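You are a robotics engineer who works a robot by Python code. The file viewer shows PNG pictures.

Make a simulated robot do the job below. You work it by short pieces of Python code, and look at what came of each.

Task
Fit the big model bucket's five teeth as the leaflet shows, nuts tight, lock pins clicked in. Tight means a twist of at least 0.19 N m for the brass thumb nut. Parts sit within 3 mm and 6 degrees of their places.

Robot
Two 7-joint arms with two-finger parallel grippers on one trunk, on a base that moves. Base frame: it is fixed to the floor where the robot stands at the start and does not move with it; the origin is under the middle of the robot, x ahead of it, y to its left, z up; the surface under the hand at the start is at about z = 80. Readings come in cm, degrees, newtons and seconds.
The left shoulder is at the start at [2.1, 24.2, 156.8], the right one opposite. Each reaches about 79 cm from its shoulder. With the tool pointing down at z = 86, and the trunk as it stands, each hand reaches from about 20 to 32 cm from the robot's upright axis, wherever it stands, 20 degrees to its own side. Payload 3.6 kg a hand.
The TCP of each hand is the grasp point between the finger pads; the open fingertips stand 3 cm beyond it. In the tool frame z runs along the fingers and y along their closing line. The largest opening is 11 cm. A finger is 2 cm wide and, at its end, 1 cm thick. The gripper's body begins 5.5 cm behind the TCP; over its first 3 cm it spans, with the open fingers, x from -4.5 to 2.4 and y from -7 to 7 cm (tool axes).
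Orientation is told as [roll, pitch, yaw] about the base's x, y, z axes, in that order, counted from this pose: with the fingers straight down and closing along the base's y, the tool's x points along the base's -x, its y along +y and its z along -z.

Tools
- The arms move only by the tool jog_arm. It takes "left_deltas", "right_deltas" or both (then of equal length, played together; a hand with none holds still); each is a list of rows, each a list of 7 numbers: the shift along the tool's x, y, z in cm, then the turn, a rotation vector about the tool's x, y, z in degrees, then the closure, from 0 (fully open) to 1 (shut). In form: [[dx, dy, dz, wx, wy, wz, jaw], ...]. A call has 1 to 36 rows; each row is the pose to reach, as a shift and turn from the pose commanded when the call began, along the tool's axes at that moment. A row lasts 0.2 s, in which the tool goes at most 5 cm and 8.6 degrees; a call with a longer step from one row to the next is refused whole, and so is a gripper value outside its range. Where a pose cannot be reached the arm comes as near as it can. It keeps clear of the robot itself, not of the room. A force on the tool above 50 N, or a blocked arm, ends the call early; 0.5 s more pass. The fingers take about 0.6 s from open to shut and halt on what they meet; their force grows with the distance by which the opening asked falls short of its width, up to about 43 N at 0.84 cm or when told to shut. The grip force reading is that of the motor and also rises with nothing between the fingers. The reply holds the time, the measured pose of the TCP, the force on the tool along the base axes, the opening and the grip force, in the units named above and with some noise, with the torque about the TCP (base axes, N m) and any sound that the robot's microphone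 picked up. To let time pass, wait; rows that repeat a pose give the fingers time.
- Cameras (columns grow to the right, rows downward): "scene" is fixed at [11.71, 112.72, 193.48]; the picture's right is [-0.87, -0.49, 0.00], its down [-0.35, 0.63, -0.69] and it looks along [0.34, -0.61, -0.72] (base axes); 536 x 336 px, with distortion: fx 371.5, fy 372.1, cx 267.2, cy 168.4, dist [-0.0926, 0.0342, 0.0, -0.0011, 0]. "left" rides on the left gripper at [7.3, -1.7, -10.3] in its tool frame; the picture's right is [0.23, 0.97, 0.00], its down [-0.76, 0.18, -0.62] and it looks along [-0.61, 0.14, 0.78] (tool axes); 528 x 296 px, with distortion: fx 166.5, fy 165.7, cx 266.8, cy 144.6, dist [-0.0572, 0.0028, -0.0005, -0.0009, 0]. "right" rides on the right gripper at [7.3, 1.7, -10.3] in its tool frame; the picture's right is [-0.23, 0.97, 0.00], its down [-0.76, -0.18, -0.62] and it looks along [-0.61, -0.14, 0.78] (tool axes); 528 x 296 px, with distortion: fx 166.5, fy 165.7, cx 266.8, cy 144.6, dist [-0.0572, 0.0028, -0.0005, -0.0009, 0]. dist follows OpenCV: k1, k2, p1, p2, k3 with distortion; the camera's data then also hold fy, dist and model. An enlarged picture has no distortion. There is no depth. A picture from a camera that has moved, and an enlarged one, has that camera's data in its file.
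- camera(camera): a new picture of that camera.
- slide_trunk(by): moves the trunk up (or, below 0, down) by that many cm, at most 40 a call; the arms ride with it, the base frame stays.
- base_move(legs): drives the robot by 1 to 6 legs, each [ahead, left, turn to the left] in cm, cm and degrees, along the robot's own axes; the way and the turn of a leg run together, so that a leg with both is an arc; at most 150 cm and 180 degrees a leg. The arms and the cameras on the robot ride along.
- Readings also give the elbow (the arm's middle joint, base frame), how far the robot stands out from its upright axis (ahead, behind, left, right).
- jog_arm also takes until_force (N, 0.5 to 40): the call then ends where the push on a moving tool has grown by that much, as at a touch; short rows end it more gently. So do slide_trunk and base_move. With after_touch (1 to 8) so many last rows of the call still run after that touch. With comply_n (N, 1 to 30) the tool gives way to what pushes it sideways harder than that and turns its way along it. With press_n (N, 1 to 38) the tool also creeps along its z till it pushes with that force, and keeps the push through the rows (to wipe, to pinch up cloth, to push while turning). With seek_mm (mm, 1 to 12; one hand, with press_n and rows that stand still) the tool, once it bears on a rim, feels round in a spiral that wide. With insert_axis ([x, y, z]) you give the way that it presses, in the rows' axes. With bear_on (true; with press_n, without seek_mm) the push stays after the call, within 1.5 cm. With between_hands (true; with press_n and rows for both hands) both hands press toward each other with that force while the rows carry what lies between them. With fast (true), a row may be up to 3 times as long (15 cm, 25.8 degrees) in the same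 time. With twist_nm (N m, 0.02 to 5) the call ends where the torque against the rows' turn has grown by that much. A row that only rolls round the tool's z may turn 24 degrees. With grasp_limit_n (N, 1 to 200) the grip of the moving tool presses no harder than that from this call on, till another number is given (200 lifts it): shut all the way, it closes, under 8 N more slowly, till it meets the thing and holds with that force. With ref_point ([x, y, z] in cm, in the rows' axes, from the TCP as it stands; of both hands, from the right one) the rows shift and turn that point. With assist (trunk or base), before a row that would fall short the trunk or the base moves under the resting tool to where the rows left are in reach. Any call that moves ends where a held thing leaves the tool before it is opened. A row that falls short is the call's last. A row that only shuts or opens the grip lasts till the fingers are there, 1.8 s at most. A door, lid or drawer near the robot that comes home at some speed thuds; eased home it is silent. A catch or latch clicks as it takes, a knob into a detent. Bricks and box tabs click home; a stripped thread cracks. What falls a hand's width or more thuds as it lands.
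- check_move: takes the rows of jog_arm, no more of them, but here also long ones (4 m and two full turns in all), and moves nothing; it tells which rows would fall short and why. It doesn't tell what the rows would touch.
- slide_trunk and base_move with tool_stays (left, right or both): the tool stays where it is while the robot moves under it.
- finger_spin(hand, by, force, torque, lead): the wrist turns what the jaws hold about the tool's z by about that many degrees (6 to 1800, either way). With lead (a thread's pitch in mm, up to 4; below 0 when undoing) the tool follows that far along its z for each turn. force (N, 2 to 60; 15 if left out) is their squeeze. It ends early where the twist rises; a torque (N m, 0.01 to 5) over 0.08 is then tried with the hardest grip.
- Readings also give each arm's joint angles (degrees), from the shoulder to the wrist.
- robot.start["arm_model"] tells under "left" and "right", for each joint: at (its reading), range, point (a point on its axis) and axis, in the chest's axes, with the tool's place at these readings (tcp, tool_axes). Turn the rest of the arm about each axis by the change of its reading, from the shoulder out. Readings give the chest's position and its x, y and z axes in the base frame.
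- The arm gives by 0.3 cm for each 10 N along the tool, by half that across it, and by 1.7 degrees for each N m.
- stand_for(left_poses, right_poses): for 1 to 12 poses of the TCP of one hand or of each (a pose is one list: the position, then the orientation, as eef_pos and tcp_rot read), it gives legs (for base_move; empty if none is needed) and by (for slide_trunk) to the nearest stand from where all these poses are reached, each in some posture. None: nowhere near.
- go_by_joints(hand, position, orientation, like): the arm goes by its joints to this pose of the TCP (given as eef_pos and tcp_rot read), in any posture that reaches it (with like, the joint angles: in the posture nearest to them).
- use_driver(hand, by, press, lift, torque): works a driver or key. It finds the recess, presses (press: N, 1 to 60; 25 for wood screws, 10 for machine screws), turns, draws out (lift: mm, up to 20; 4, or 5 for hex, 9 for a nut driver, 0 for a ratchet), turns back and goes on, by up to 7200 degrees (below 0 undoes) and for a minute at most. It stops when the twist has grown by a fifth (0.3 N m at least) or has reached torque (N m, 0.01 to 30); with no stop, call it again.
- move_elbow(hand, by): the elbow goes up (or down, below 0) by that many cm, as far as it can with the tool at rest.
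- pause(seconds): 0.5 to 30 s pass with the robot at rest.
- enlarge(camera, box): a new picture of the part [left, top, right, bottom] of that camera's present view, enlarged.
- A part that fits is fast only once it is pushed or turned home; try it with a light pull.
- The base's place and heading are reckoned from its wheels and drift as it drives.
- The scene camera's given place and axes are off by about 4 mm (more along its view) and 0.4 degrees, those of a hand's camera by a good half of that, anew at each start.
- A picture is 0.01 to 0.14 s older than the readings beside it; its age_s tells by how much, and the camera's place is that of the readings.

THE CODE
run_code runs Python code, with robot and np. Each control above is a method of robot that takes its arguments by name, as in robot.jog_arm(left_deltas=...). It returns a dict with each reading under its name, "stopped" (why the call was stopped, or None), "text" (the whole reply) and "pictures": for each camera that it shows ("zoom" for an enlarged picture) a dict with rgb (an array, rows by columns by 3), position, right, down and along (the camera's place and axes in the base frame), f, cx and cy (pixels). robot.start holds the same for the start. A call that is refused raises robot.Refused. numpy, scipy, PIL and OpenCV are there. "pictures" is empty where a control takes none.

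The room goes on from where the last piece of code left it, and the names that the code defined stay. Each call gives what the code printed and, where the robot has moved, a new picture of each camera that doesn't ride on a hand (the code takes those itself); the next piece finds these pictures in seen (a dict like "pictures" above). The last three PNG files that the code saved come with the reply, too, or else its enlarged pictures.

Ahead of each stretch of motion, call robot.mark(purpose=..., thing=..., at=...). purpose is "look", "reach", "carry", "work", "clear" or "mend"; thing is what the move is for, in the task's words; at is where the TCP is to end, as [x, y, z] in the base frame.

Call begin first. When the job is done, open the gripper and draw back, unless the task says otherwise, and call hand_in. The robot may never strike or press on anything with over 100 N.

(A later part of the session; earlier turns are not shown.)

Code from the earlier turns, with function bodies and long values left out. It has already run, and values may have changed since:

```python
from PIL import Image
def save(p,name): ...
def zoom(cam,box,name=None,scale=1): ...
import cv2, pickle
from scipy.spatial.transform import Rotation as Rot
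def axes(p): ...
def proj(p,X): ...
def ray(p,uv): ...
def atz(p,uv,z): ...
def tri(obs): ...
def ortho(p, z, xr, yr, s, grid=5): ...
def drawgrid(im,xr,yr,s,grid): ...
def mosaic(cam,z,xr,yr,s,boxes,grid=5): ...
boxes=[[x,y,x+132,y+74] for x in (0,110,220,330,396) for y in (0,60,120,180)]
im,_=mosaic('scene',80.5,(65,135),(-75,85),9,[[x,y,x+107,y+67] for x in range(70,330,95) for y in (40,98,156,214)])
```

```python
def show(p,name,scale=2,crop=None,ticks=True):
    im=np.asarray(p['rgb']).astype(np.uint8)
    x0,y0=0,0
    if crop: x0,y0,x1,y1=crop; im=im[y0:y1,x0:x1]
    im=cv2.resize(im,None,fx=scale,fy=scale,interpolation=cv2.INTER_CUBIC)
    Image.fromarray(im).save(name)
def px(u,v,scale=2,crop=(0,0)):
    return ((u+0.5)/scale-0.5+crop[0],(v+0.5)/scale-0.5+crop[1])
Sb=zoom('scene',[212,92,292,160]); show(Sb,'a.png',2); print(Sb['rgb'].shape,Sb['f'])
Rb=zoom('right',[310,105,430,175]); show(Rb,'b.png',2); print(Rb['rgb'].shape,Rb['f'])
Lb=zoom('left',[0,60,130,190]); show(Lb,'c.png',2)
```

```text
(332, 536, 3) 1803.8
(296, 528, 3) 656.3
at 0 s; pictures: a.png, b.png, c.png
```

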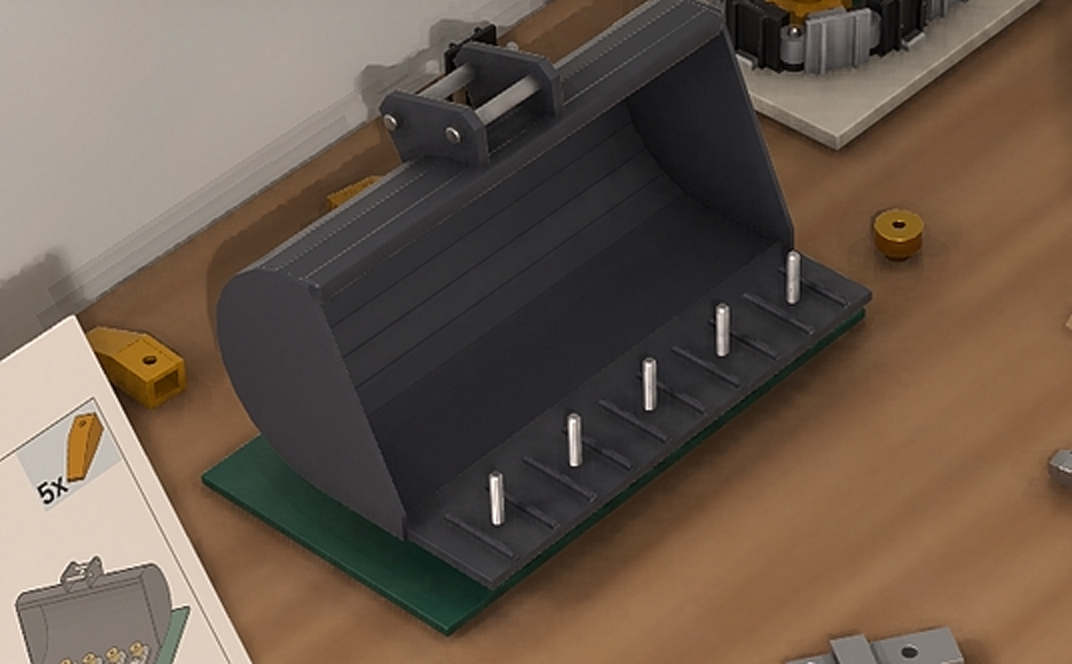

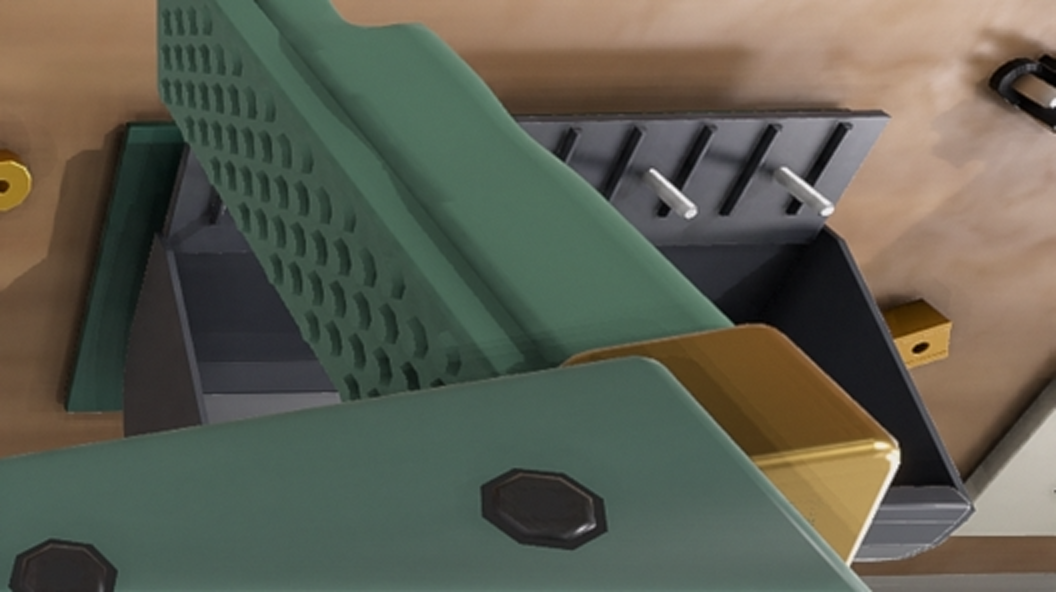

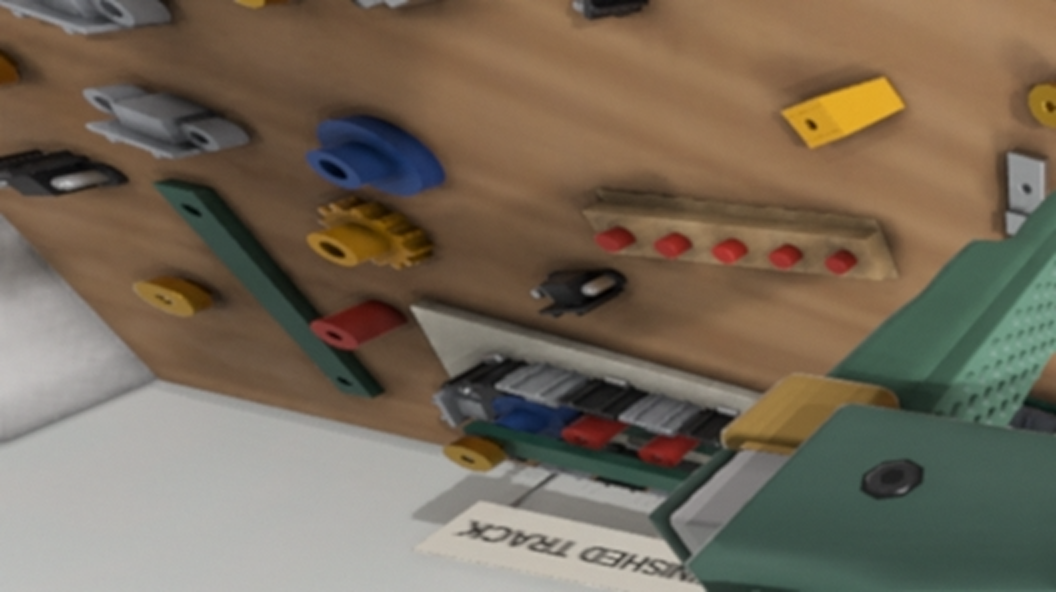

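```python
pts={'stud1top':((496,477),(827,210)),'stud1bot':((498,522),(781,173)),'stud2top':((574,419),(690,212)),'stud2bot':((575,462),(651,174)),
'lipcornerTop':((493,584),(889,116)),'lipback':((408,533),(822,241)),'toplip':((318,292),(962,490)),'greenFR':((865,310),(128,124))}
for k,(a,b) in pts.items():
    print(k,*tri([(Sb,px(*a)),(Rb,px(*b))]))
tops=[(496,477),(574,419),(649,362),(722,308),(793,255)]
z=tri([(Sb,px(*pts['stud1top'][0])),(Rb,px(*pts['stud1top'][1]))])[0][2]
T=np.array([atz(Sb,px(*a),z) for a in tops]);print(T,np.linalg.norm(np.diff(T,axis=0),axis=1), np.degrees(np.arctan2(T[0,0]-T[4,0],T[0,1]-T[4,1])))
for a in [(202,478),(448,628),(865,310)]: print(atz(Sb,px(*a),80.3))
for pose in [[78,0,86,0,0,-11],[100,8,84,0,0,-11],[97,-9,84,0,0,-11],[64,75,84,0,0,0],[50,-49,84,0,0,0]]:
    for h in ('left','right'):
        r=robot.stand_for(**{h+'_poses':[pose]}); print(pose,h,r['text'])
```

```text
stud1top [78.1  11.67 85.7 ] [0.003, 0.003]
stud1bot [78.11 11.68 82.98] [0.006, 0.006]
stud2top [77.07  6.53 85.64] [0.025, 0.025]
stud2bot [77.03  6.54 83.  ] [0.086, 0.086]
lipcornerTop [76.26 15.17 82.87] [0.015, 0.015]
lipback [81.63 14.13 83.05] [0.347, 0.347]
toplip [85.8  13.17 94.11] [0.13, 0.13]
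greenFR [ 72.06 -13.34  79.71] [0.207, 0.207]
[[78.1  11.68 85.7 ]
 [77.06  6.57 85.7 ]
 [76.08  1.42 85.7 ]
 [75.03 -3.68 85.7 ]
 [74.   -8.82 85.7 ]] [5.21 5.25 5.2  5.25] 11.31378887519209
[93.43 13.43 80.3 ]
[78.01 16.36 80.3 ]
[ 71.98 -12.83  80.3 ]
[78, 0, 86, 0, 0, -11] left legs: [[30.0, 0.0, 0.0]]
by: -40.0
[78, 0, 86, 0, 0, -11] right legs: [[22.5, 7.5, 0.0]]
by: -50.0
[100, 8, 84, 0, 0, -11] left legs: [[30.0, 0.0, 0.0], [0.0, 0.0, -60.0]]
by: -40.0
[100, 8, 84, 0, 0, -11] right legs: [[37.5, 30.0, 0.0], [0.0, 0.0, 30.0]]
by: -40.0
[97, -9, 84, 0, 0, -11] left legs: [[30.0, 0.0, 0.0], [0.0, 0.0, -60.0]]
by: -40.0
[97, -9, 84, 0, 0, -11] right legs: [[30.0, 7.5, 0.0], [0.0, 0.0, 30.0]]
by: -40.0
[64, 75, 84, 0, 0, 0] left legs: [[22.5, 22.5, 0.0]]
by: -40.0
[64, 75, 84, 0, 0, 0] right legs: [[30.0, 60.0, 0.0]]
by: -50.0
[50, -49, 84, 0, 0, 0] left legs: [[15.0, -37.5, 0.0]]
by: -40.0
[50, -49, 84, 0, 0, 0] right legs: []
by: -50.0
at 0 s; pictures: scene
```

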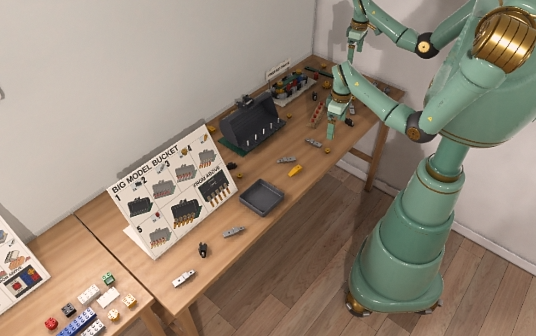

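```python
P=zoom('scene',[300,0,536,336]); im=cv2.resize(P['rgb'].astype(np.uint8),None,fx=2.5,fy=2.5,interpolation=cv2.INTER_CUBIC)
for z,r in [(10,27),(30,20),(50,17),(70,14),(80,12),(100,10),(120,15),(140,20)]:
    th=np.linspace(0,2*np.pi,60); uv=(proj(P,np.stack([r*np.cos(th),r*np.sin(th),np.full(60,z)],-1))+0.5)*2.5
    cv2.polylines(im,[uv.astype(np.int32)],True,(255,0,0),1); cv2.putText(im,f'z{z} r{r}',tuple(uv[0].astype(int)-[70,0]),0,0.4,(255,255,0),1)
Image.fromarray(im).save('a.png')
zoom('scene',[100,230,400,336],'b.png',2)
zoom('left',[280,60,480,200],'c.png',2)
```

```text
at 0 s; pictures: a.png, b.png, c.png
```

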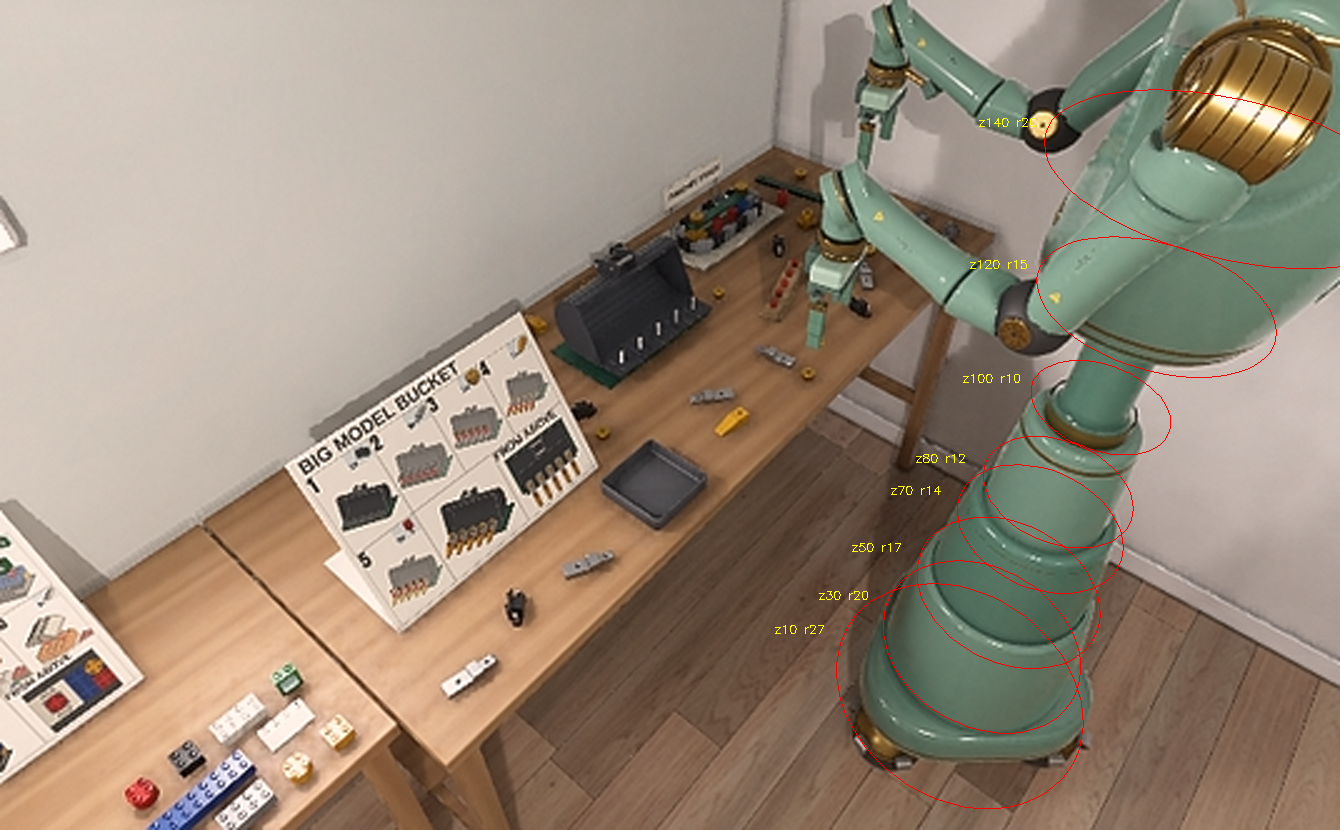

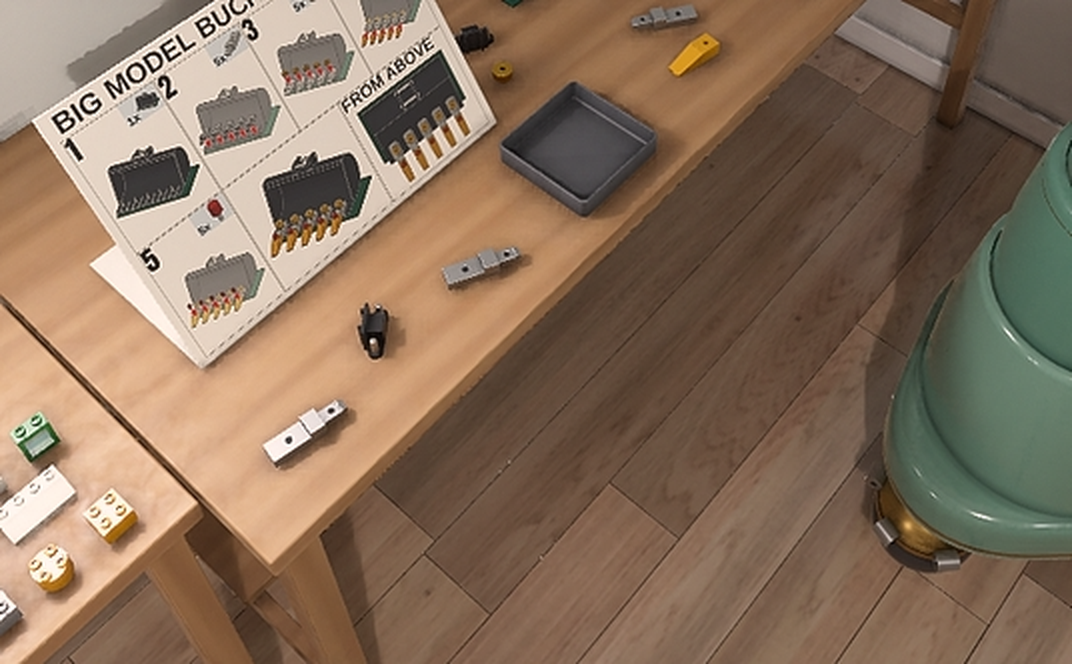

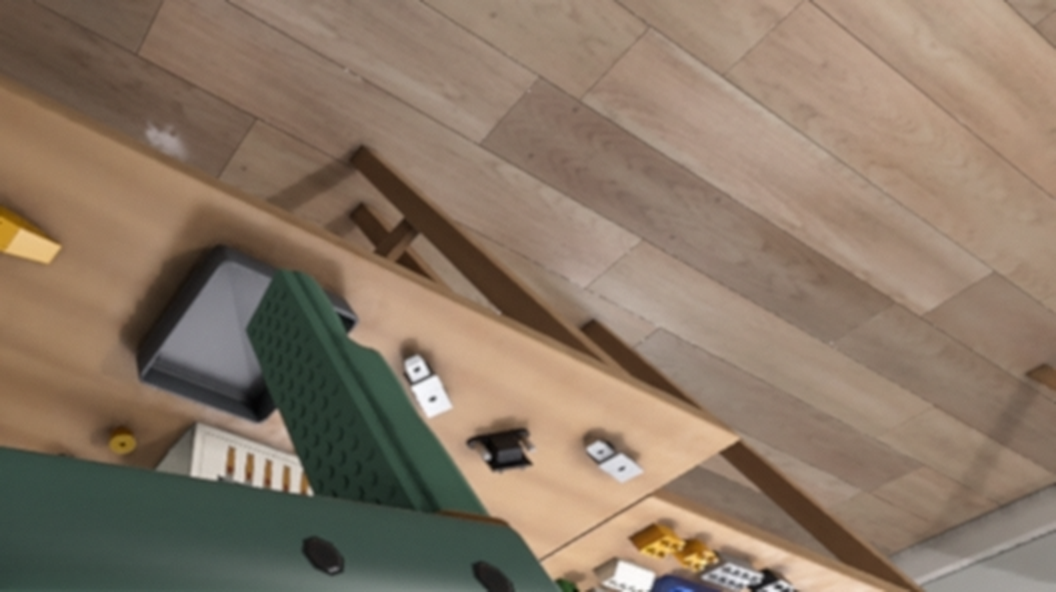

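```python
import time
R0m=np.diag([-1.,1,-1])
def Rof(rot): return Rot.from_euler('xyz',rot,degrees=True).as_matrix()@R0m
def rotof(R): return Rot.from_matrix(R@R0m).as_euler('xyz',degrees=True)
st=robot.start
def drawbox(im,p,pos,R,xr,yr,zr,sc,col=(255,0,0)):
    C=np.array([[x,y,z] for x in xr for y in yr for z in zr]); uv=((proj(p,pos+C@R.T)+0.5)*sc).astype(int)
    for i in range(8):
        for j in range(i):
            if bin(i^j).count('1')==1: cv2.line(im,tuple(uv[i]),tuple(uv[j]),col,1)
for h,b,n in (('left',[300,62,375,145],'a.png'),('right',[325,0,400,70],'b.png')):
    P=zoom('scene',b); im=cv2.resize(P['rgb'].astype(np.uint8),None,fx=3,fy=3,interpolation=cv2.INTER_CUBIC)
    pos=np.array(st[h+'_eef_pos']);R=Rof(st[h+'_tcp_rot'])
    drawbox(im,P,pos,R,(-4.5,2.4),(-7,7),(-5.5,-8.5),3)
    drawbox(im,P,pos,R,(-1,1),(5.5,6.5),(3,0),3,(0,0,255));drawbox(im,P,pos,R,(-1,1),(-5.5,-6.5),(3,0),3,(0,0,255))
    Image.fromarray(im[:,350:1300]).save(n)
P=robot.camera(camera='right')['pictures']['right']; im=cv2.resize(P['rgb'].astype(np.uint8),None,fx=3,fy=3,interpolation=cv2.INTER_CUBIC)
drawbox(im,P,pos,R,(2.39,2.4),(-7,7),(-5.5,-6),3)
drawbox(im,P,pos,R,(-1,1),(5.5,6.5),(3,0),3,(0,0,255));drawbox(im,P,pos,R,(-1,1),(-5.5,-6.5),(3,0),3,(0,0,255))
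Image.fromarray(im).save('c.png')
```

```text
at 0 s; pictures: a.png, b.png, c.png
```

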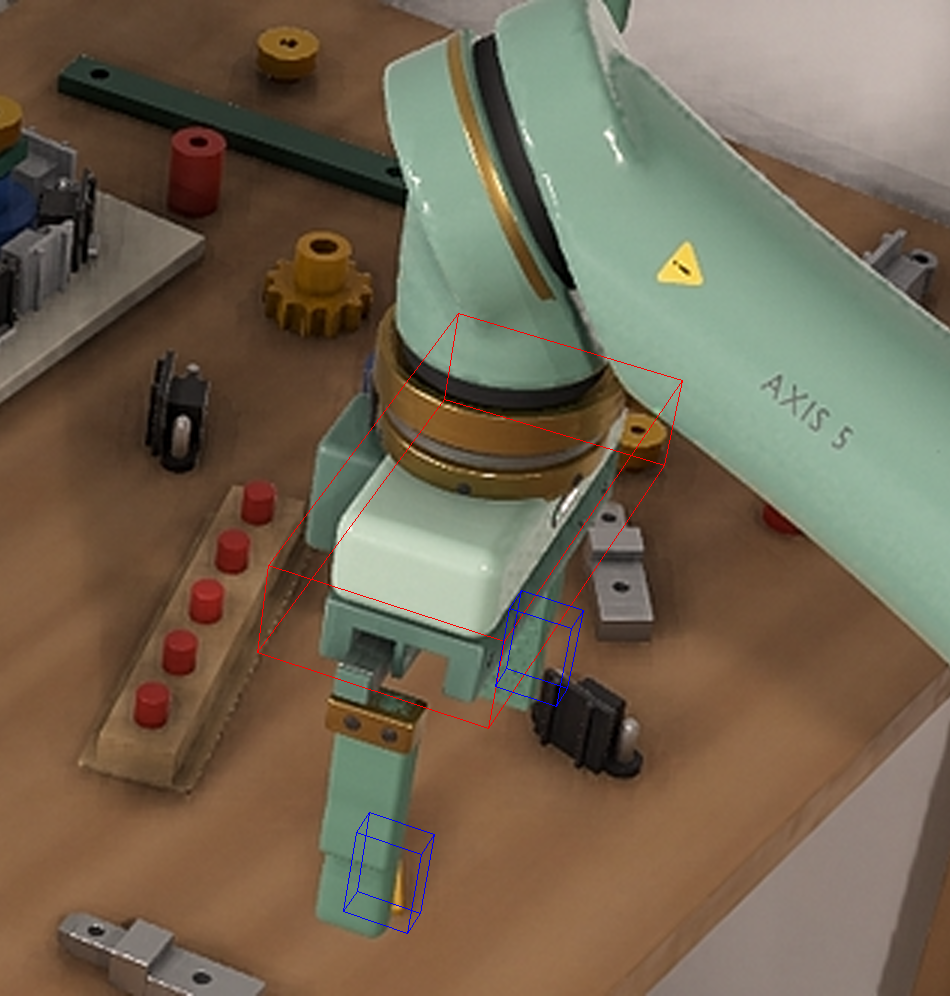

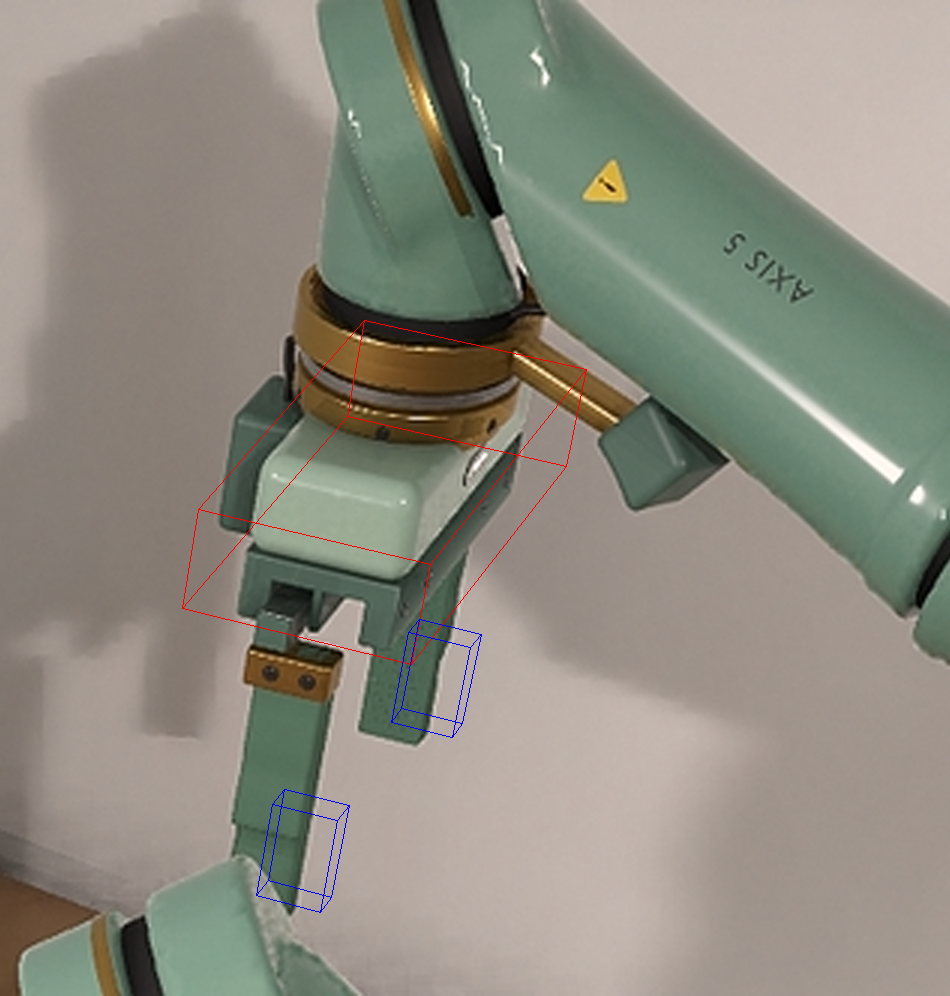

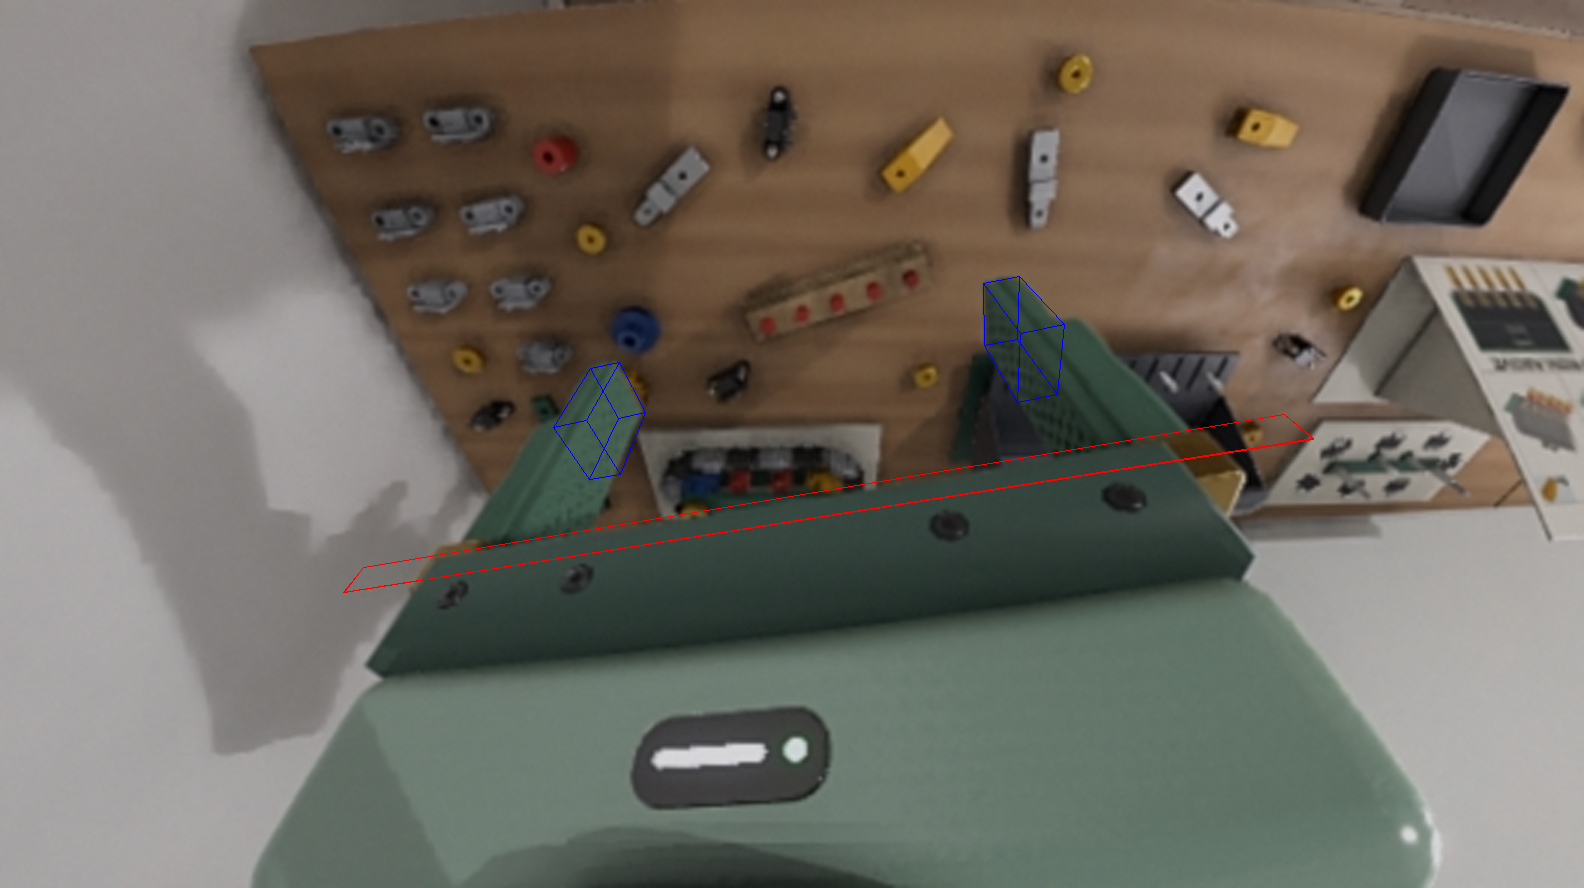

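```python
from scipy.optimize import least_squares
AM=robot.start['arm_model']
def fk(h,q):
    m=AM[h]; R=np.eye(3); t=np.zeros(3); pts=[]
    for i in range(7):
        p=np.array(m['point'][i]); a=np.array(m['axis'][i]); a=a/np.linalg.norm(a)
        pts.append(R@p+t)
        Ri=Rot.from_rotvec(a*np.radians(q[i]-m['at'][i])).as_matrix()
        t=t+R@(p-Ri@p); R=R@Ri
    return R@np.array(m['tcp'])+t, R@np.array(m['tool_axes']).T, np.array(pts)
for h in AM:
    q=list(AM[h]['at']); 
    for e in (2,10,20,30,40,60):
        q[3]=e; p,R,pts=fk(h,q); print(h,e,np.linalg.norm(pts[5]-pts[1]).round(1),end='; ')
    print()
def ik(h,pos,R,q0,w=0.002):
    lo,hi=np.array(AM[h]['range']).T; q0=np.clip(q0,lo+1,hi-1)
    def f(q):
        p,Rq,_=fk(h,q); return np.r_[p-pos,Rot.from_matrix(Rq@R.T).as_rotvec()*20,w*(q-q0)]
    s=least_squares(f,q0,bounds=(lo,hi)); return s.x,np.linalg.norm(s.fun[:6])
TH=-11.3
def Rz(a): return Rot.from_euler('z',a,degrees=True).as_matrix()
def B(u,v,z): return Rz(TH)@np.array([u,v,z],float)
def toB(p): return Rz(-TH)@np.asarray(p,float)
def test(stand,hz,items):
    u,v,th=stand; c=B(u,v,hz); Rc=Rz(TH+th)
    for n,h,(a,b,z),yaw in items:
        pos=Rc.T@(B(a,b,z)-c); R=Rc.T@Rof([0,0,yaw]); q0=np.array(AM[h]['at'])
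        # walk yaw from nominal
        for y in np.linspace(TH+th,yaw,6): q0,e=ik(h,pos,Rc.T@Rof([0,0,y]),q0)
        _,_,pts=fk(h,q0); print(n,h,'err %.1f'%e,q0.round(0),'elbow',toB(c+Rc@pts[3]).round(0))
items=[('A1','left',(48.1,86.1,83),70),('A2','left',(48.7,62.3,83),53),('A3','left',(57,20.6,83),-134),('A4','right',(54.8,3.8,83),178),('A5','right',(54.4,-30,83),117),
('S1','left',(74.3,26.8,86.5),TH),('S3','left',(74.3,16.3,86.5),TH),('S3','right',(74.3,16.3,87.5),TH),('S5','right',(74.3,5.9,86.5),TH),('N2','right',(46.6,4.2,83),TH),('N3','right',(75.3,-4.3,83),TH),('N4','right',(58.6,-38,83),TH),('P1','right',(69.3,26.8,88),TH)]
test((23,17,0),118,items)
```

```text
left 2 60.1; left 10 60.3; left 20 60.1; left 30 59.5; left 40 58.4; left 60 54.9; 
right 2 60.1; right 10 60.3; right 20 60.1; right 30 59.5; right 40 58.4; right 60 54.9; 
A1 left err 0.0 [  15.   38.   51.   68.   62. -137.   77.] elbow [33. 62. 96.]
A2 left err 0.0 [ -18.   41.   21.  119.   98. -136.  120.] elbow [20. 63. 96.]
A3 left err 0.0 [  26.    5.  -46.  105.   99. -164.    6.] elbow [40. 42. 91.]
A4 right err 0.8 [  0. -23.  -7. 119.  79. 164. -90.] elbow [28.  5. 89.]
A5 right err 0.0 [ 40. -12.  67. 107.  83. 139. -78.] elbow [46. -3. 95.]
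S1 left err 0.0 [  42.  -14.   -7.   68.   52. -146.   71.] elbow [47. 33. 98.]
S3 left err 0.0 [  49.  -21.  -16.   51.   47. -131.   74.] elbow [ 49.  29. 101.]
S3 right err 0.0 [ 48. -23. -11.  55. 122. 136. 151.] elbow [ 48.   5. 101.]
S5 right err 0.0 [ 41. -21.   6.  70. 103. 143. 126.] elbow [46.  4. 98.]
N2 right err 0.5 [-16. -23. -15. 134.  76. 164.  99.] elbow [20.  6. 90.]
N3 right err 0.0 [ 41. -12.  13.  68. 111. 135. 122.] elbow [47. -1. 97.]
N4 right err 0.0 [ 19.  26.  32.  84. 129. 151.  83.] elbow [ 36. -22.  93.]
P1 right err 1.2 [ 49. -23. -35.  55. 144. 135. 172.] elbow [ 48.   7. 102.]
at 0 s; pictures: none, as the robot has not moved
```

```python
ST={}
def upd(r):
    for k,v in r.items():
        if k not in('pictures','text','arm_model'): ST[k]=v
    return r
upd(robot.start)
robot.mark(purpose='reach',thing='the tooth adapters',at=B(57,20.6,98).round(1).tolist())
r=upd(robot.slide_trunk(by=-21,tool_stays='both')); print(r['text'])
```

```text
t: 1.1
left_eef_pos: [39.29, 11.77, 111.77]
left_tcp_rot: [0.0, 0.0, 0.0]
left_wrist_force: [0.5, -0.7, -0.2]
left_ft_torque: [0.01, 0.02, 0.0]
left_opening: 10.98
left_gripper_force: 0.1
left_joint angles: [13.8, -6.3, -16.0, 91.6, 48.4, -135.3, 67.0]
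left_elbow: [11.94, 19.97, 125.41]
left hand out of reach, approached as far as the arm can: row 1
right_eef_pos: [47.64, -27.85, 118.51]
right_tcp_rot: [0.0, 0.1, 0.1]
right_wrist_force: [0.2, 0.5, -0.3]
right_ft_torque: [0.02, 0.01, -0.01]
right_opening: 11.02
right_gripper_force: 0.1
right_joint angles: [30.9, -6.1, 14.3, 83.0, 108.7, 145.2, 107.6]
right_elbow: [20.7, -21.53, 129.71]
trunk travel left (down, up): [-66.3, 10.1]
robot x, y, heading: [0.13, 0.12, -0.3]
stands out: [53.0, 27.0, 30.1, 34.9]
chest position: [0.06, 0.01, 154.98]
chest axes: [[1.0, 0.0, -0.0028], [0.0, 1.0, 0.0], [0.0028, 0.0, 1.0]]
at 1 s; pictures: scene
```

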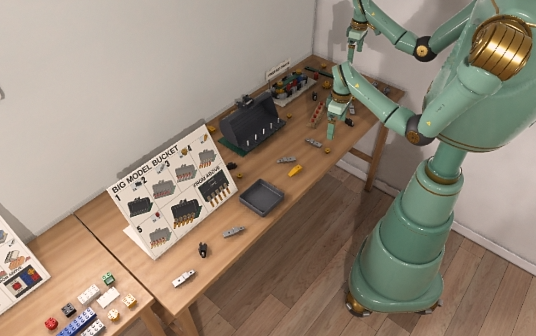

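```python
def cur(h): return np.array(ST[h+'_eef_pos'],float),Rof(ST[h+'_tcp_rot'])
def row(h,pos,R,jaw,base=None):
    p0,R0=base if base else cur(h)
    return [*(R0.T@(np.asarray(pos)-p0)).tolist(),*Rot.from_matrix(R0.T@R).as_rotvec(degrees=True).tolist(),float(jaw)]
for h in('left','right'):
    r=robot.check_move(**{h+'_deltas':[[0,0,-d,0,0,0,0] for d in (1,2,3,4,6,8,10,14,20)]}); print(h,r['text']); print(r.keys())
for yaw in (-30,30,60):
    p,R=cur('left'); r=robot.check_move(left_deltas=[row('left',p+[0,0,d],Rof([0,0,yaw]),0) for d in (0,2,4,6,8,10,14,20)]); print(yaw,r['text'])
```

```text
left every row is in reach
dict_keys(['stopped', 'text', 'every row is in reach', 'pictures'])
right right hand would fall short: row 9 (row 9: joint 5, 6 at its end (1 is at the shoulder); short by 4.1 cm and 0.0 degrees; another posture of the arm reaches the last pose; with assist the robot looks for a place from which the rows are in reach)
dict_keys(['stopped', 'text', 'right hand would fall short', 'pictures'])
-30 every row is in reach
30 every row is in reach
60 every row is in reach
at 1 s; pictures: scene
```

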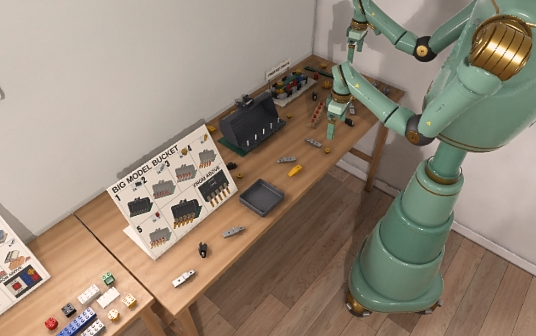

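```python
def leg_to(x,y,hd):
    x0,y0,h0=ST['robot x, y, heading']; d=hd-h0
    v=Rz(-(h0+d/2))@np.array([x-x0,y-y0,0]); s=np.sinc(np.radians(d)/2/np.pi)
    return [float(v[0]/s),float(v[1]/s),float(d)]
t=B(23,17,0); lg=leg_to(t[0],t[1],TH); print(t,lg)
r=upd(robot.base_move(legs=[lg])); print(r['text'])
for h,n in(('left','b.png'),('right','c.png')):
    show(robot.camera(camera=h)['pictures'][h],n,2.5)
```

```text
[25.89 12.16  0.  ] [24.44380562187909, 14.607183139311493, -11.0]
t: 5.2
left_eef_pos: [66.04, 16.26, 111.82]
left_tcp_rot: [0.0, -0.1, -11.2]
left_wrist_force: [1.0, -0.3, 0.3]
left_ft_torque: [-0.01, -0.04, 0.01]
left_opening: 10.98
left_gripper_force: 0.0
left_joint angles: [15.2, -2.0, -20.7, 91.4, 54.0, -134.9, 71.8]
left_elbow: [42.22, 31.79, 125.43]
right_eef_pos: [66.36, -24.25, 118.53]
right_tcp_rot: [0.0, -0.1, -11.4]
right_wrist_force: [-0.2, -0.5, 0.2]
right_ft_torque: [0.0, -0.04, 0.01]
right_opening: 11.02
right_gripper_force: 0.1
right_joint angles: [30.9, -6.2, 14.5, 82.9, 108.9, 144.8, 107.9]
right_elbow: [41.13, -12.83, 129.86]
trunk travel left (down, up): [-66.3, 10.0]
robot x, y, heading: [25.26, 12.28, -11.1]
stands out: [52.9, 31.0, 29.7, 34.9]
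chest position: [25.29, 12.25, 154.97]
chest axes: [[0.9808, -0.195, -0.0017], [0.195, 0.9808, 0.0005], [0.0015, -0.0009, 1.0]]
at 5 s; pictures: scene, b.png, c.png
```

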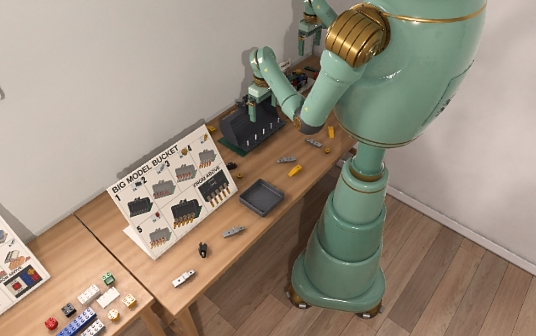

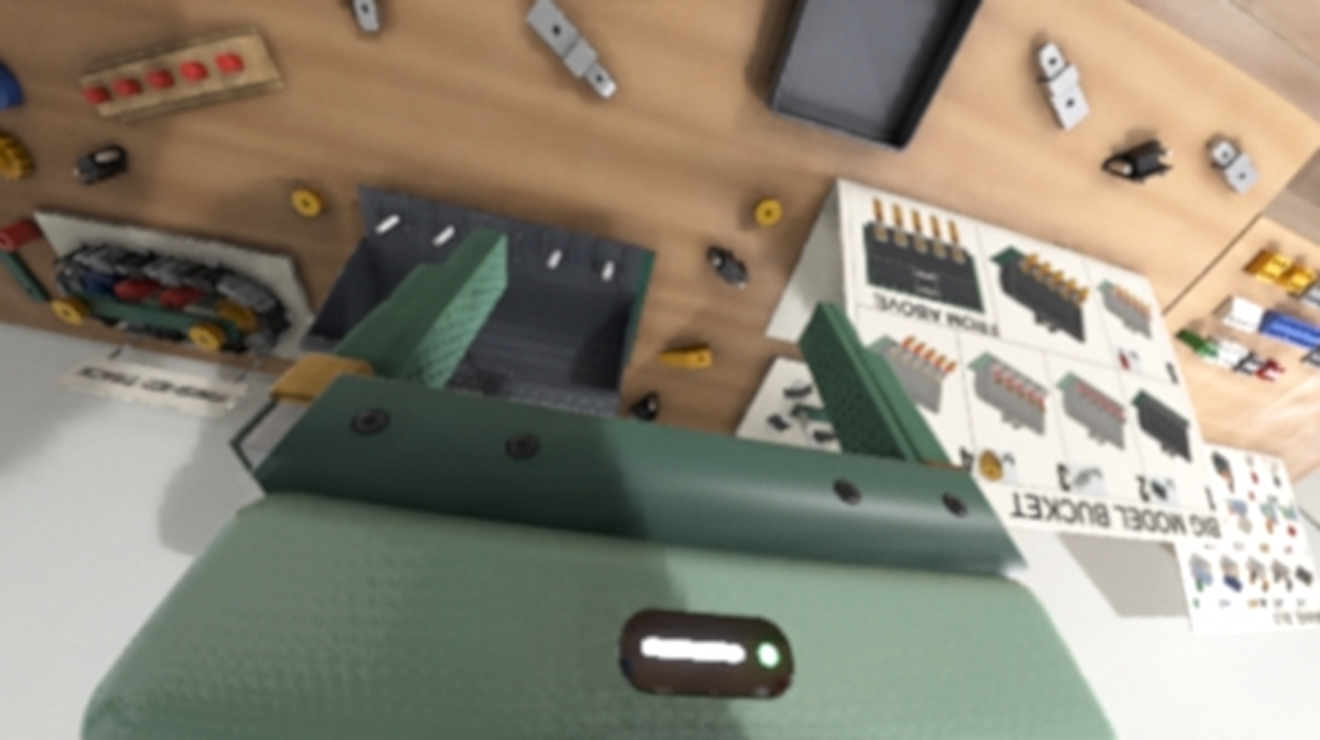

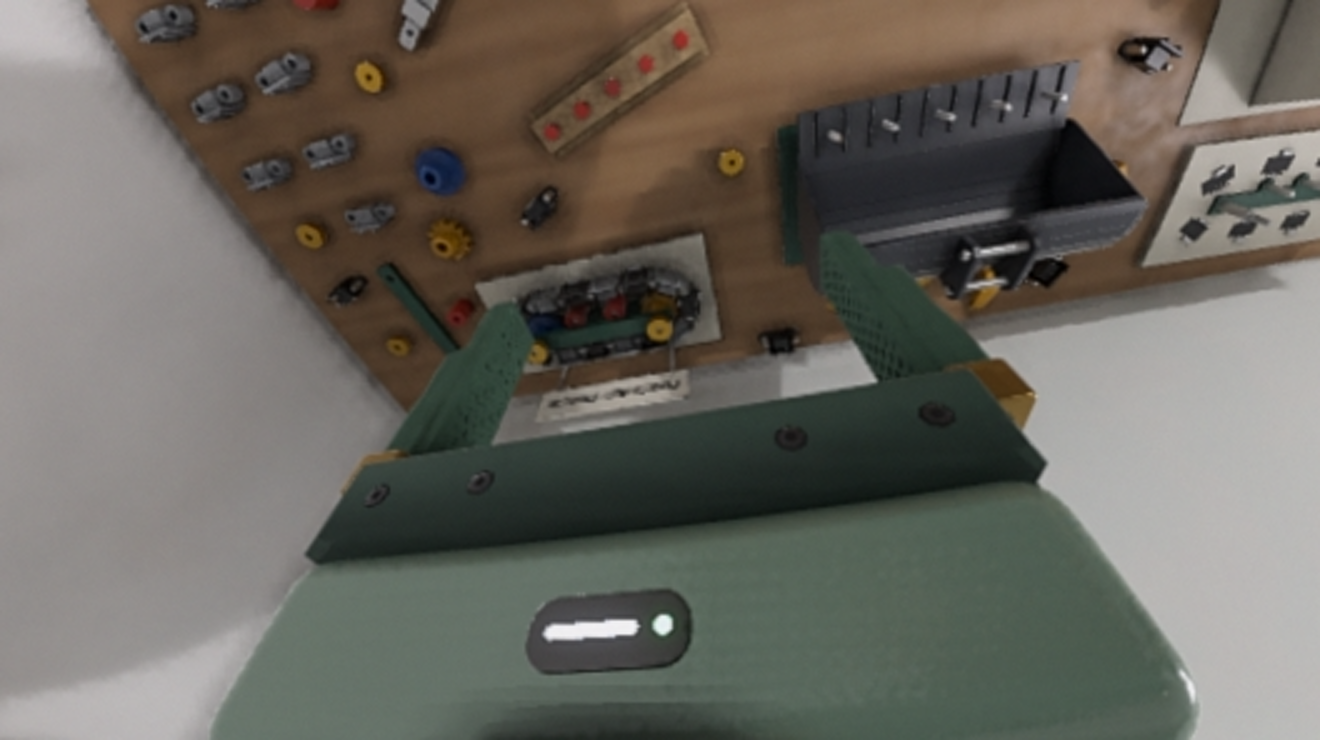

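```python
def orthoB(p,z,ur,vr,s):
    us=np.arange(ur[1],ur[0],-1/s); vs=np.arange(vr[1],vr[0],-1/s)
    V,U=np.meshgrid(vs,us); P=np.stack([U,V,np.full_like(U,z)],-1)@Rz(TH).T
    uv=proj(p,P).astype(np.float32); dep=(P-np.asarray(p['position']))@axes(p)[2]; uv[dep<=0]=-100
    im=cv2.remap(np.asarray(p['rgb']).astype(np.uint8),uv[...,0],uv[...,1],cv2.INTER_CUBIC)
    H,W=p['rgb'].shape[:2]; m=(uv[...,0]>1)&(uv[...,0]<W-2)&(uv[...,1]>1)&(uv[...,1]<H-2)
    return im,m
def mosB(ps,z,ur,vr,s,grid=5):
    out=None
    for p in ps:
        im,m=orthoB(p,z,ur,vr,s)
        if out is None: out=np.zeros_like(im)
        out[m]=im[m]
    return drawgrid(out,ur,vr,s,grid) if grid else out
R1=[zoom('right',[x,y,x+110,y+62]) for x in (60,150,240,330,418) for y in (0,50,100)]
L1=[zoom('left',[x,y,x+110,y+62]) for x in (0,90,180,270,360,418) for y in (0,55,110)]
Image.fromarray(mosB(R1,80.5,(50,110),(-65,70),11)).save('a.png')
Image.fromarray(mosB(L1,80.5,(40,110),(-35,100),11)).save('b.png')
Rc=zoom('right',[320,75,440,145]); show(Rc,'c.png',2.5)
```

```text
at 5 s; pictures: a.png, b.png, c.png
```

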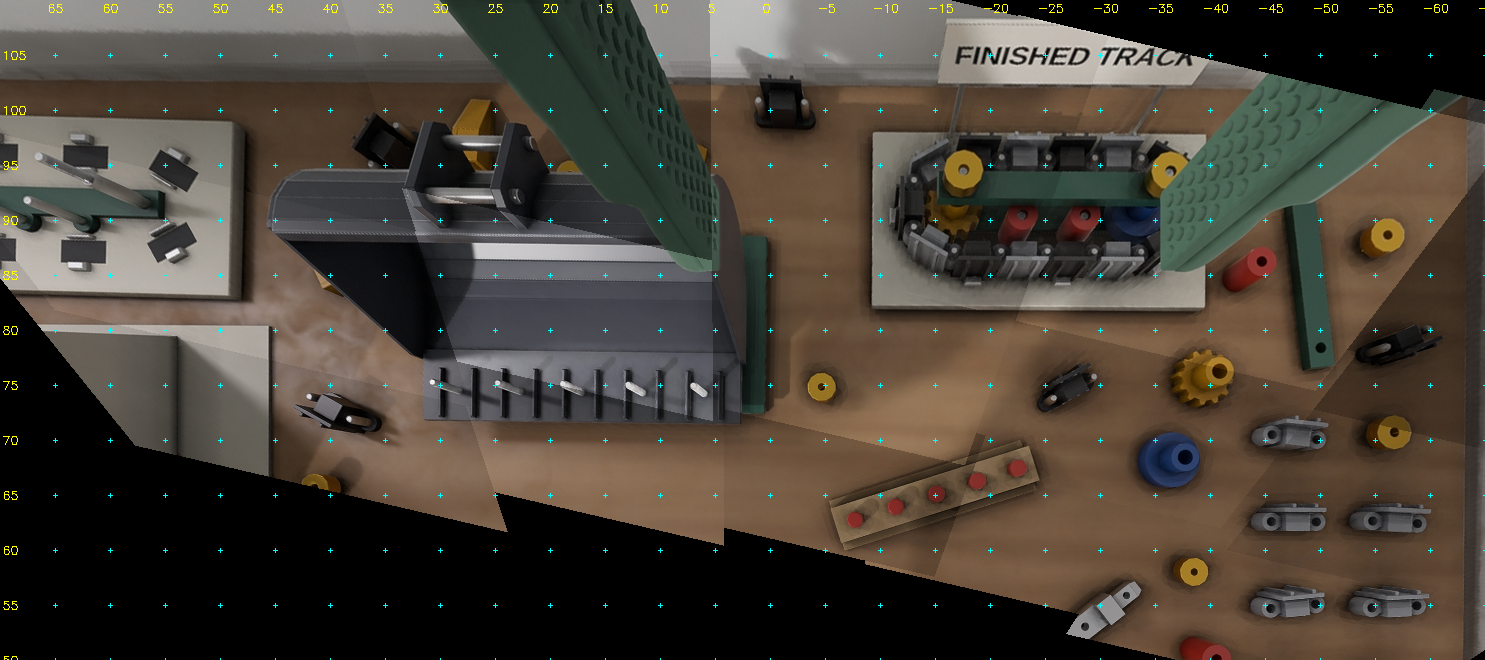

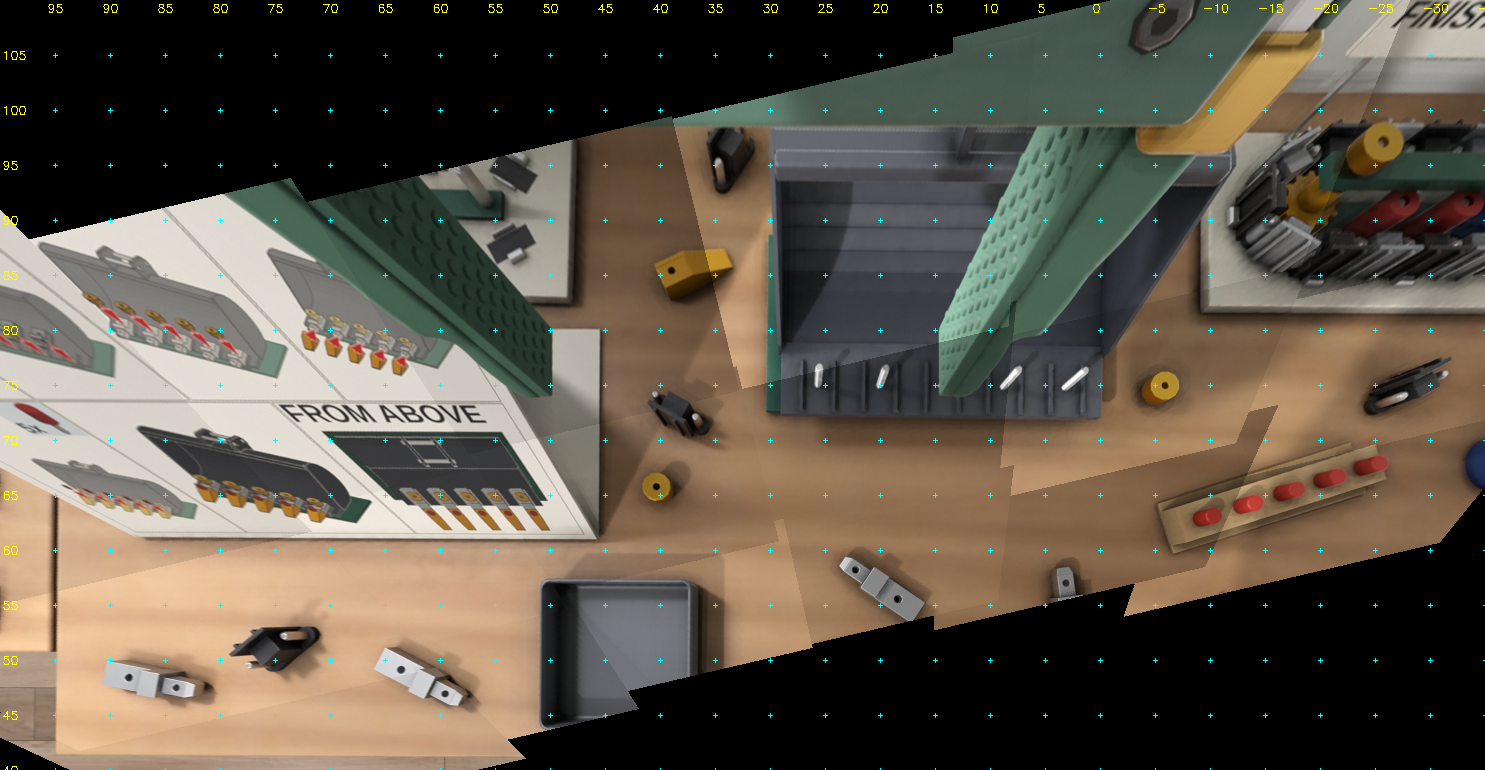

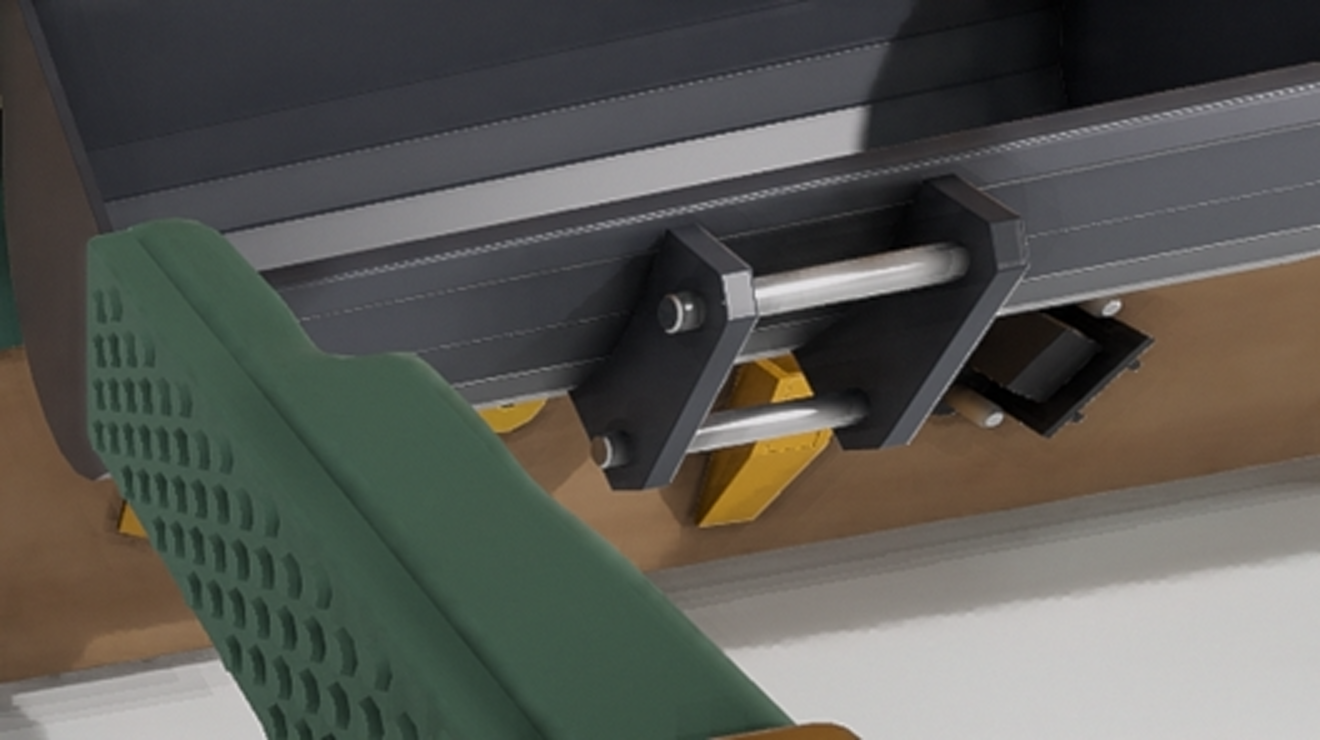

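```python
def atplane(p,uv,n,c):
    o,d=ray(p,uv); n=np.asarray(n,float); return o+d*(c-o@n)/(d@n)
nv=B(0,1,0); nu=B(1,0,0)
for a in [(493,584),(405,538),(318,292),(300,281),(245,271),(226,283),(216,315),(220,370),(240,415),(280,462),(330,500),(370,523)]:
    print(a,toB(atplane(Sb,px(*a),nv,29.82)))
print('ears')
for a in [(452,134),(390,121),(378,107),(392,93),(470,107),(486,128),(402,160)]:
    print(a,toB(atplane(Sb,px(*a),nv,16.3+2.7)))
print('ear pins tri')
for a,b in [((452,134),(1003,258)),]: pass
for a in [(90,322),(300,190),(400,128)]: print('wall',toB(atz(Sb,px(*a),80)))
for a in [(700,568),(1000,512),(1300,456),(20,680)]: print('wall R',toB(atz(Rc,px(*a,2.5),80)))
print('nut',[toB(atz(Rc,px(*a,2.5),81.8)) for a in [(508,405),(510,433),(545,402)]])
print('T3',[toB(atz(Rc,px(*a,2.5),80.3)) for a in [(698,527),(752,519)]],[toB(atz(Sb,px(*a),82.2)) for a in [(150,359),(152,378),(183,360)]])
print('T4',[toB(atz(Rc,px(*a,2.5),80.3)) for a in [(120,533),(127,503)]],[toB(atz(Sb,px(*a),80.3)) for a in [(328,195),(331,210)]])
S2=zoom('scene',[200,95,260,135]); show(S2,'a.png',2.5)
```

```text
(493, 584) [71.8  29.82 82.87]
(405, 538) [77.24 29.82 82.37]
(318, 292) [81.54 29.82 94.32]
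(300, 281) [82.64 29.82 94.36]
(245, 271) [86.2  29.82 93.06]
(226, 283) [87.59 29.82 91.66]
(216, 315) [88.54 29.82 89.32]
(220, 370) [88.72 29.82 85.98]
(240, 415) [87.68 29.82 83.84]
(280, 462) [85.24 29.82 82.35]
(330, 500) [82.05 29.82 81.86]
(370, 523) [79.48 29.82 81.96]
ears
(452, 134) [83.63 19.   95.67]
(390, 121) [87.59 19.   94.49]
(378, 107) [88.32 19.   94.93]
(392, 93) [87.33 19.   96.17]
(470, 107) [82.4  19.   97.73]
(486, 128) [81.47 19.   97.03]
(402, 160) [86.98 19.   92.59]
ear pins tri
wall [101.73  26.81  80.  ]
wall [101.38  12.53  80.  ]
wall [101.15   5.36  80.  ]
wall R [103.18  26.23  80.  ]
wall R [103.06  35.94  80.  ]
wall R [102.95  45.17  80.  ]
wall R [102.73   2.32  80.  ]
nut [array([93.57, 17.48, 81.8 ]), array([94.65, 17.7 , 81.8 ]), array([93.73, 18.62, 81.8 ])]
T3 [array([101.07,  25.56,  80.3 ]), array([101.15,  27.32,  80.3 ])] [array([95.34, 28.51, 82.2 ]), array([94.24, 29.42, 82.2 ]), array([94.08, 27.53, 82.2 ])]
T4 [array([96.72,  5.83, 80.3 ]), array([95.53,  6.06, 80.3 ])] [array([99.7 , 12.16, 80.3 ]), array([98.71, 12.95, 80.3 ])]
at 5 s; pictures: a.png
```

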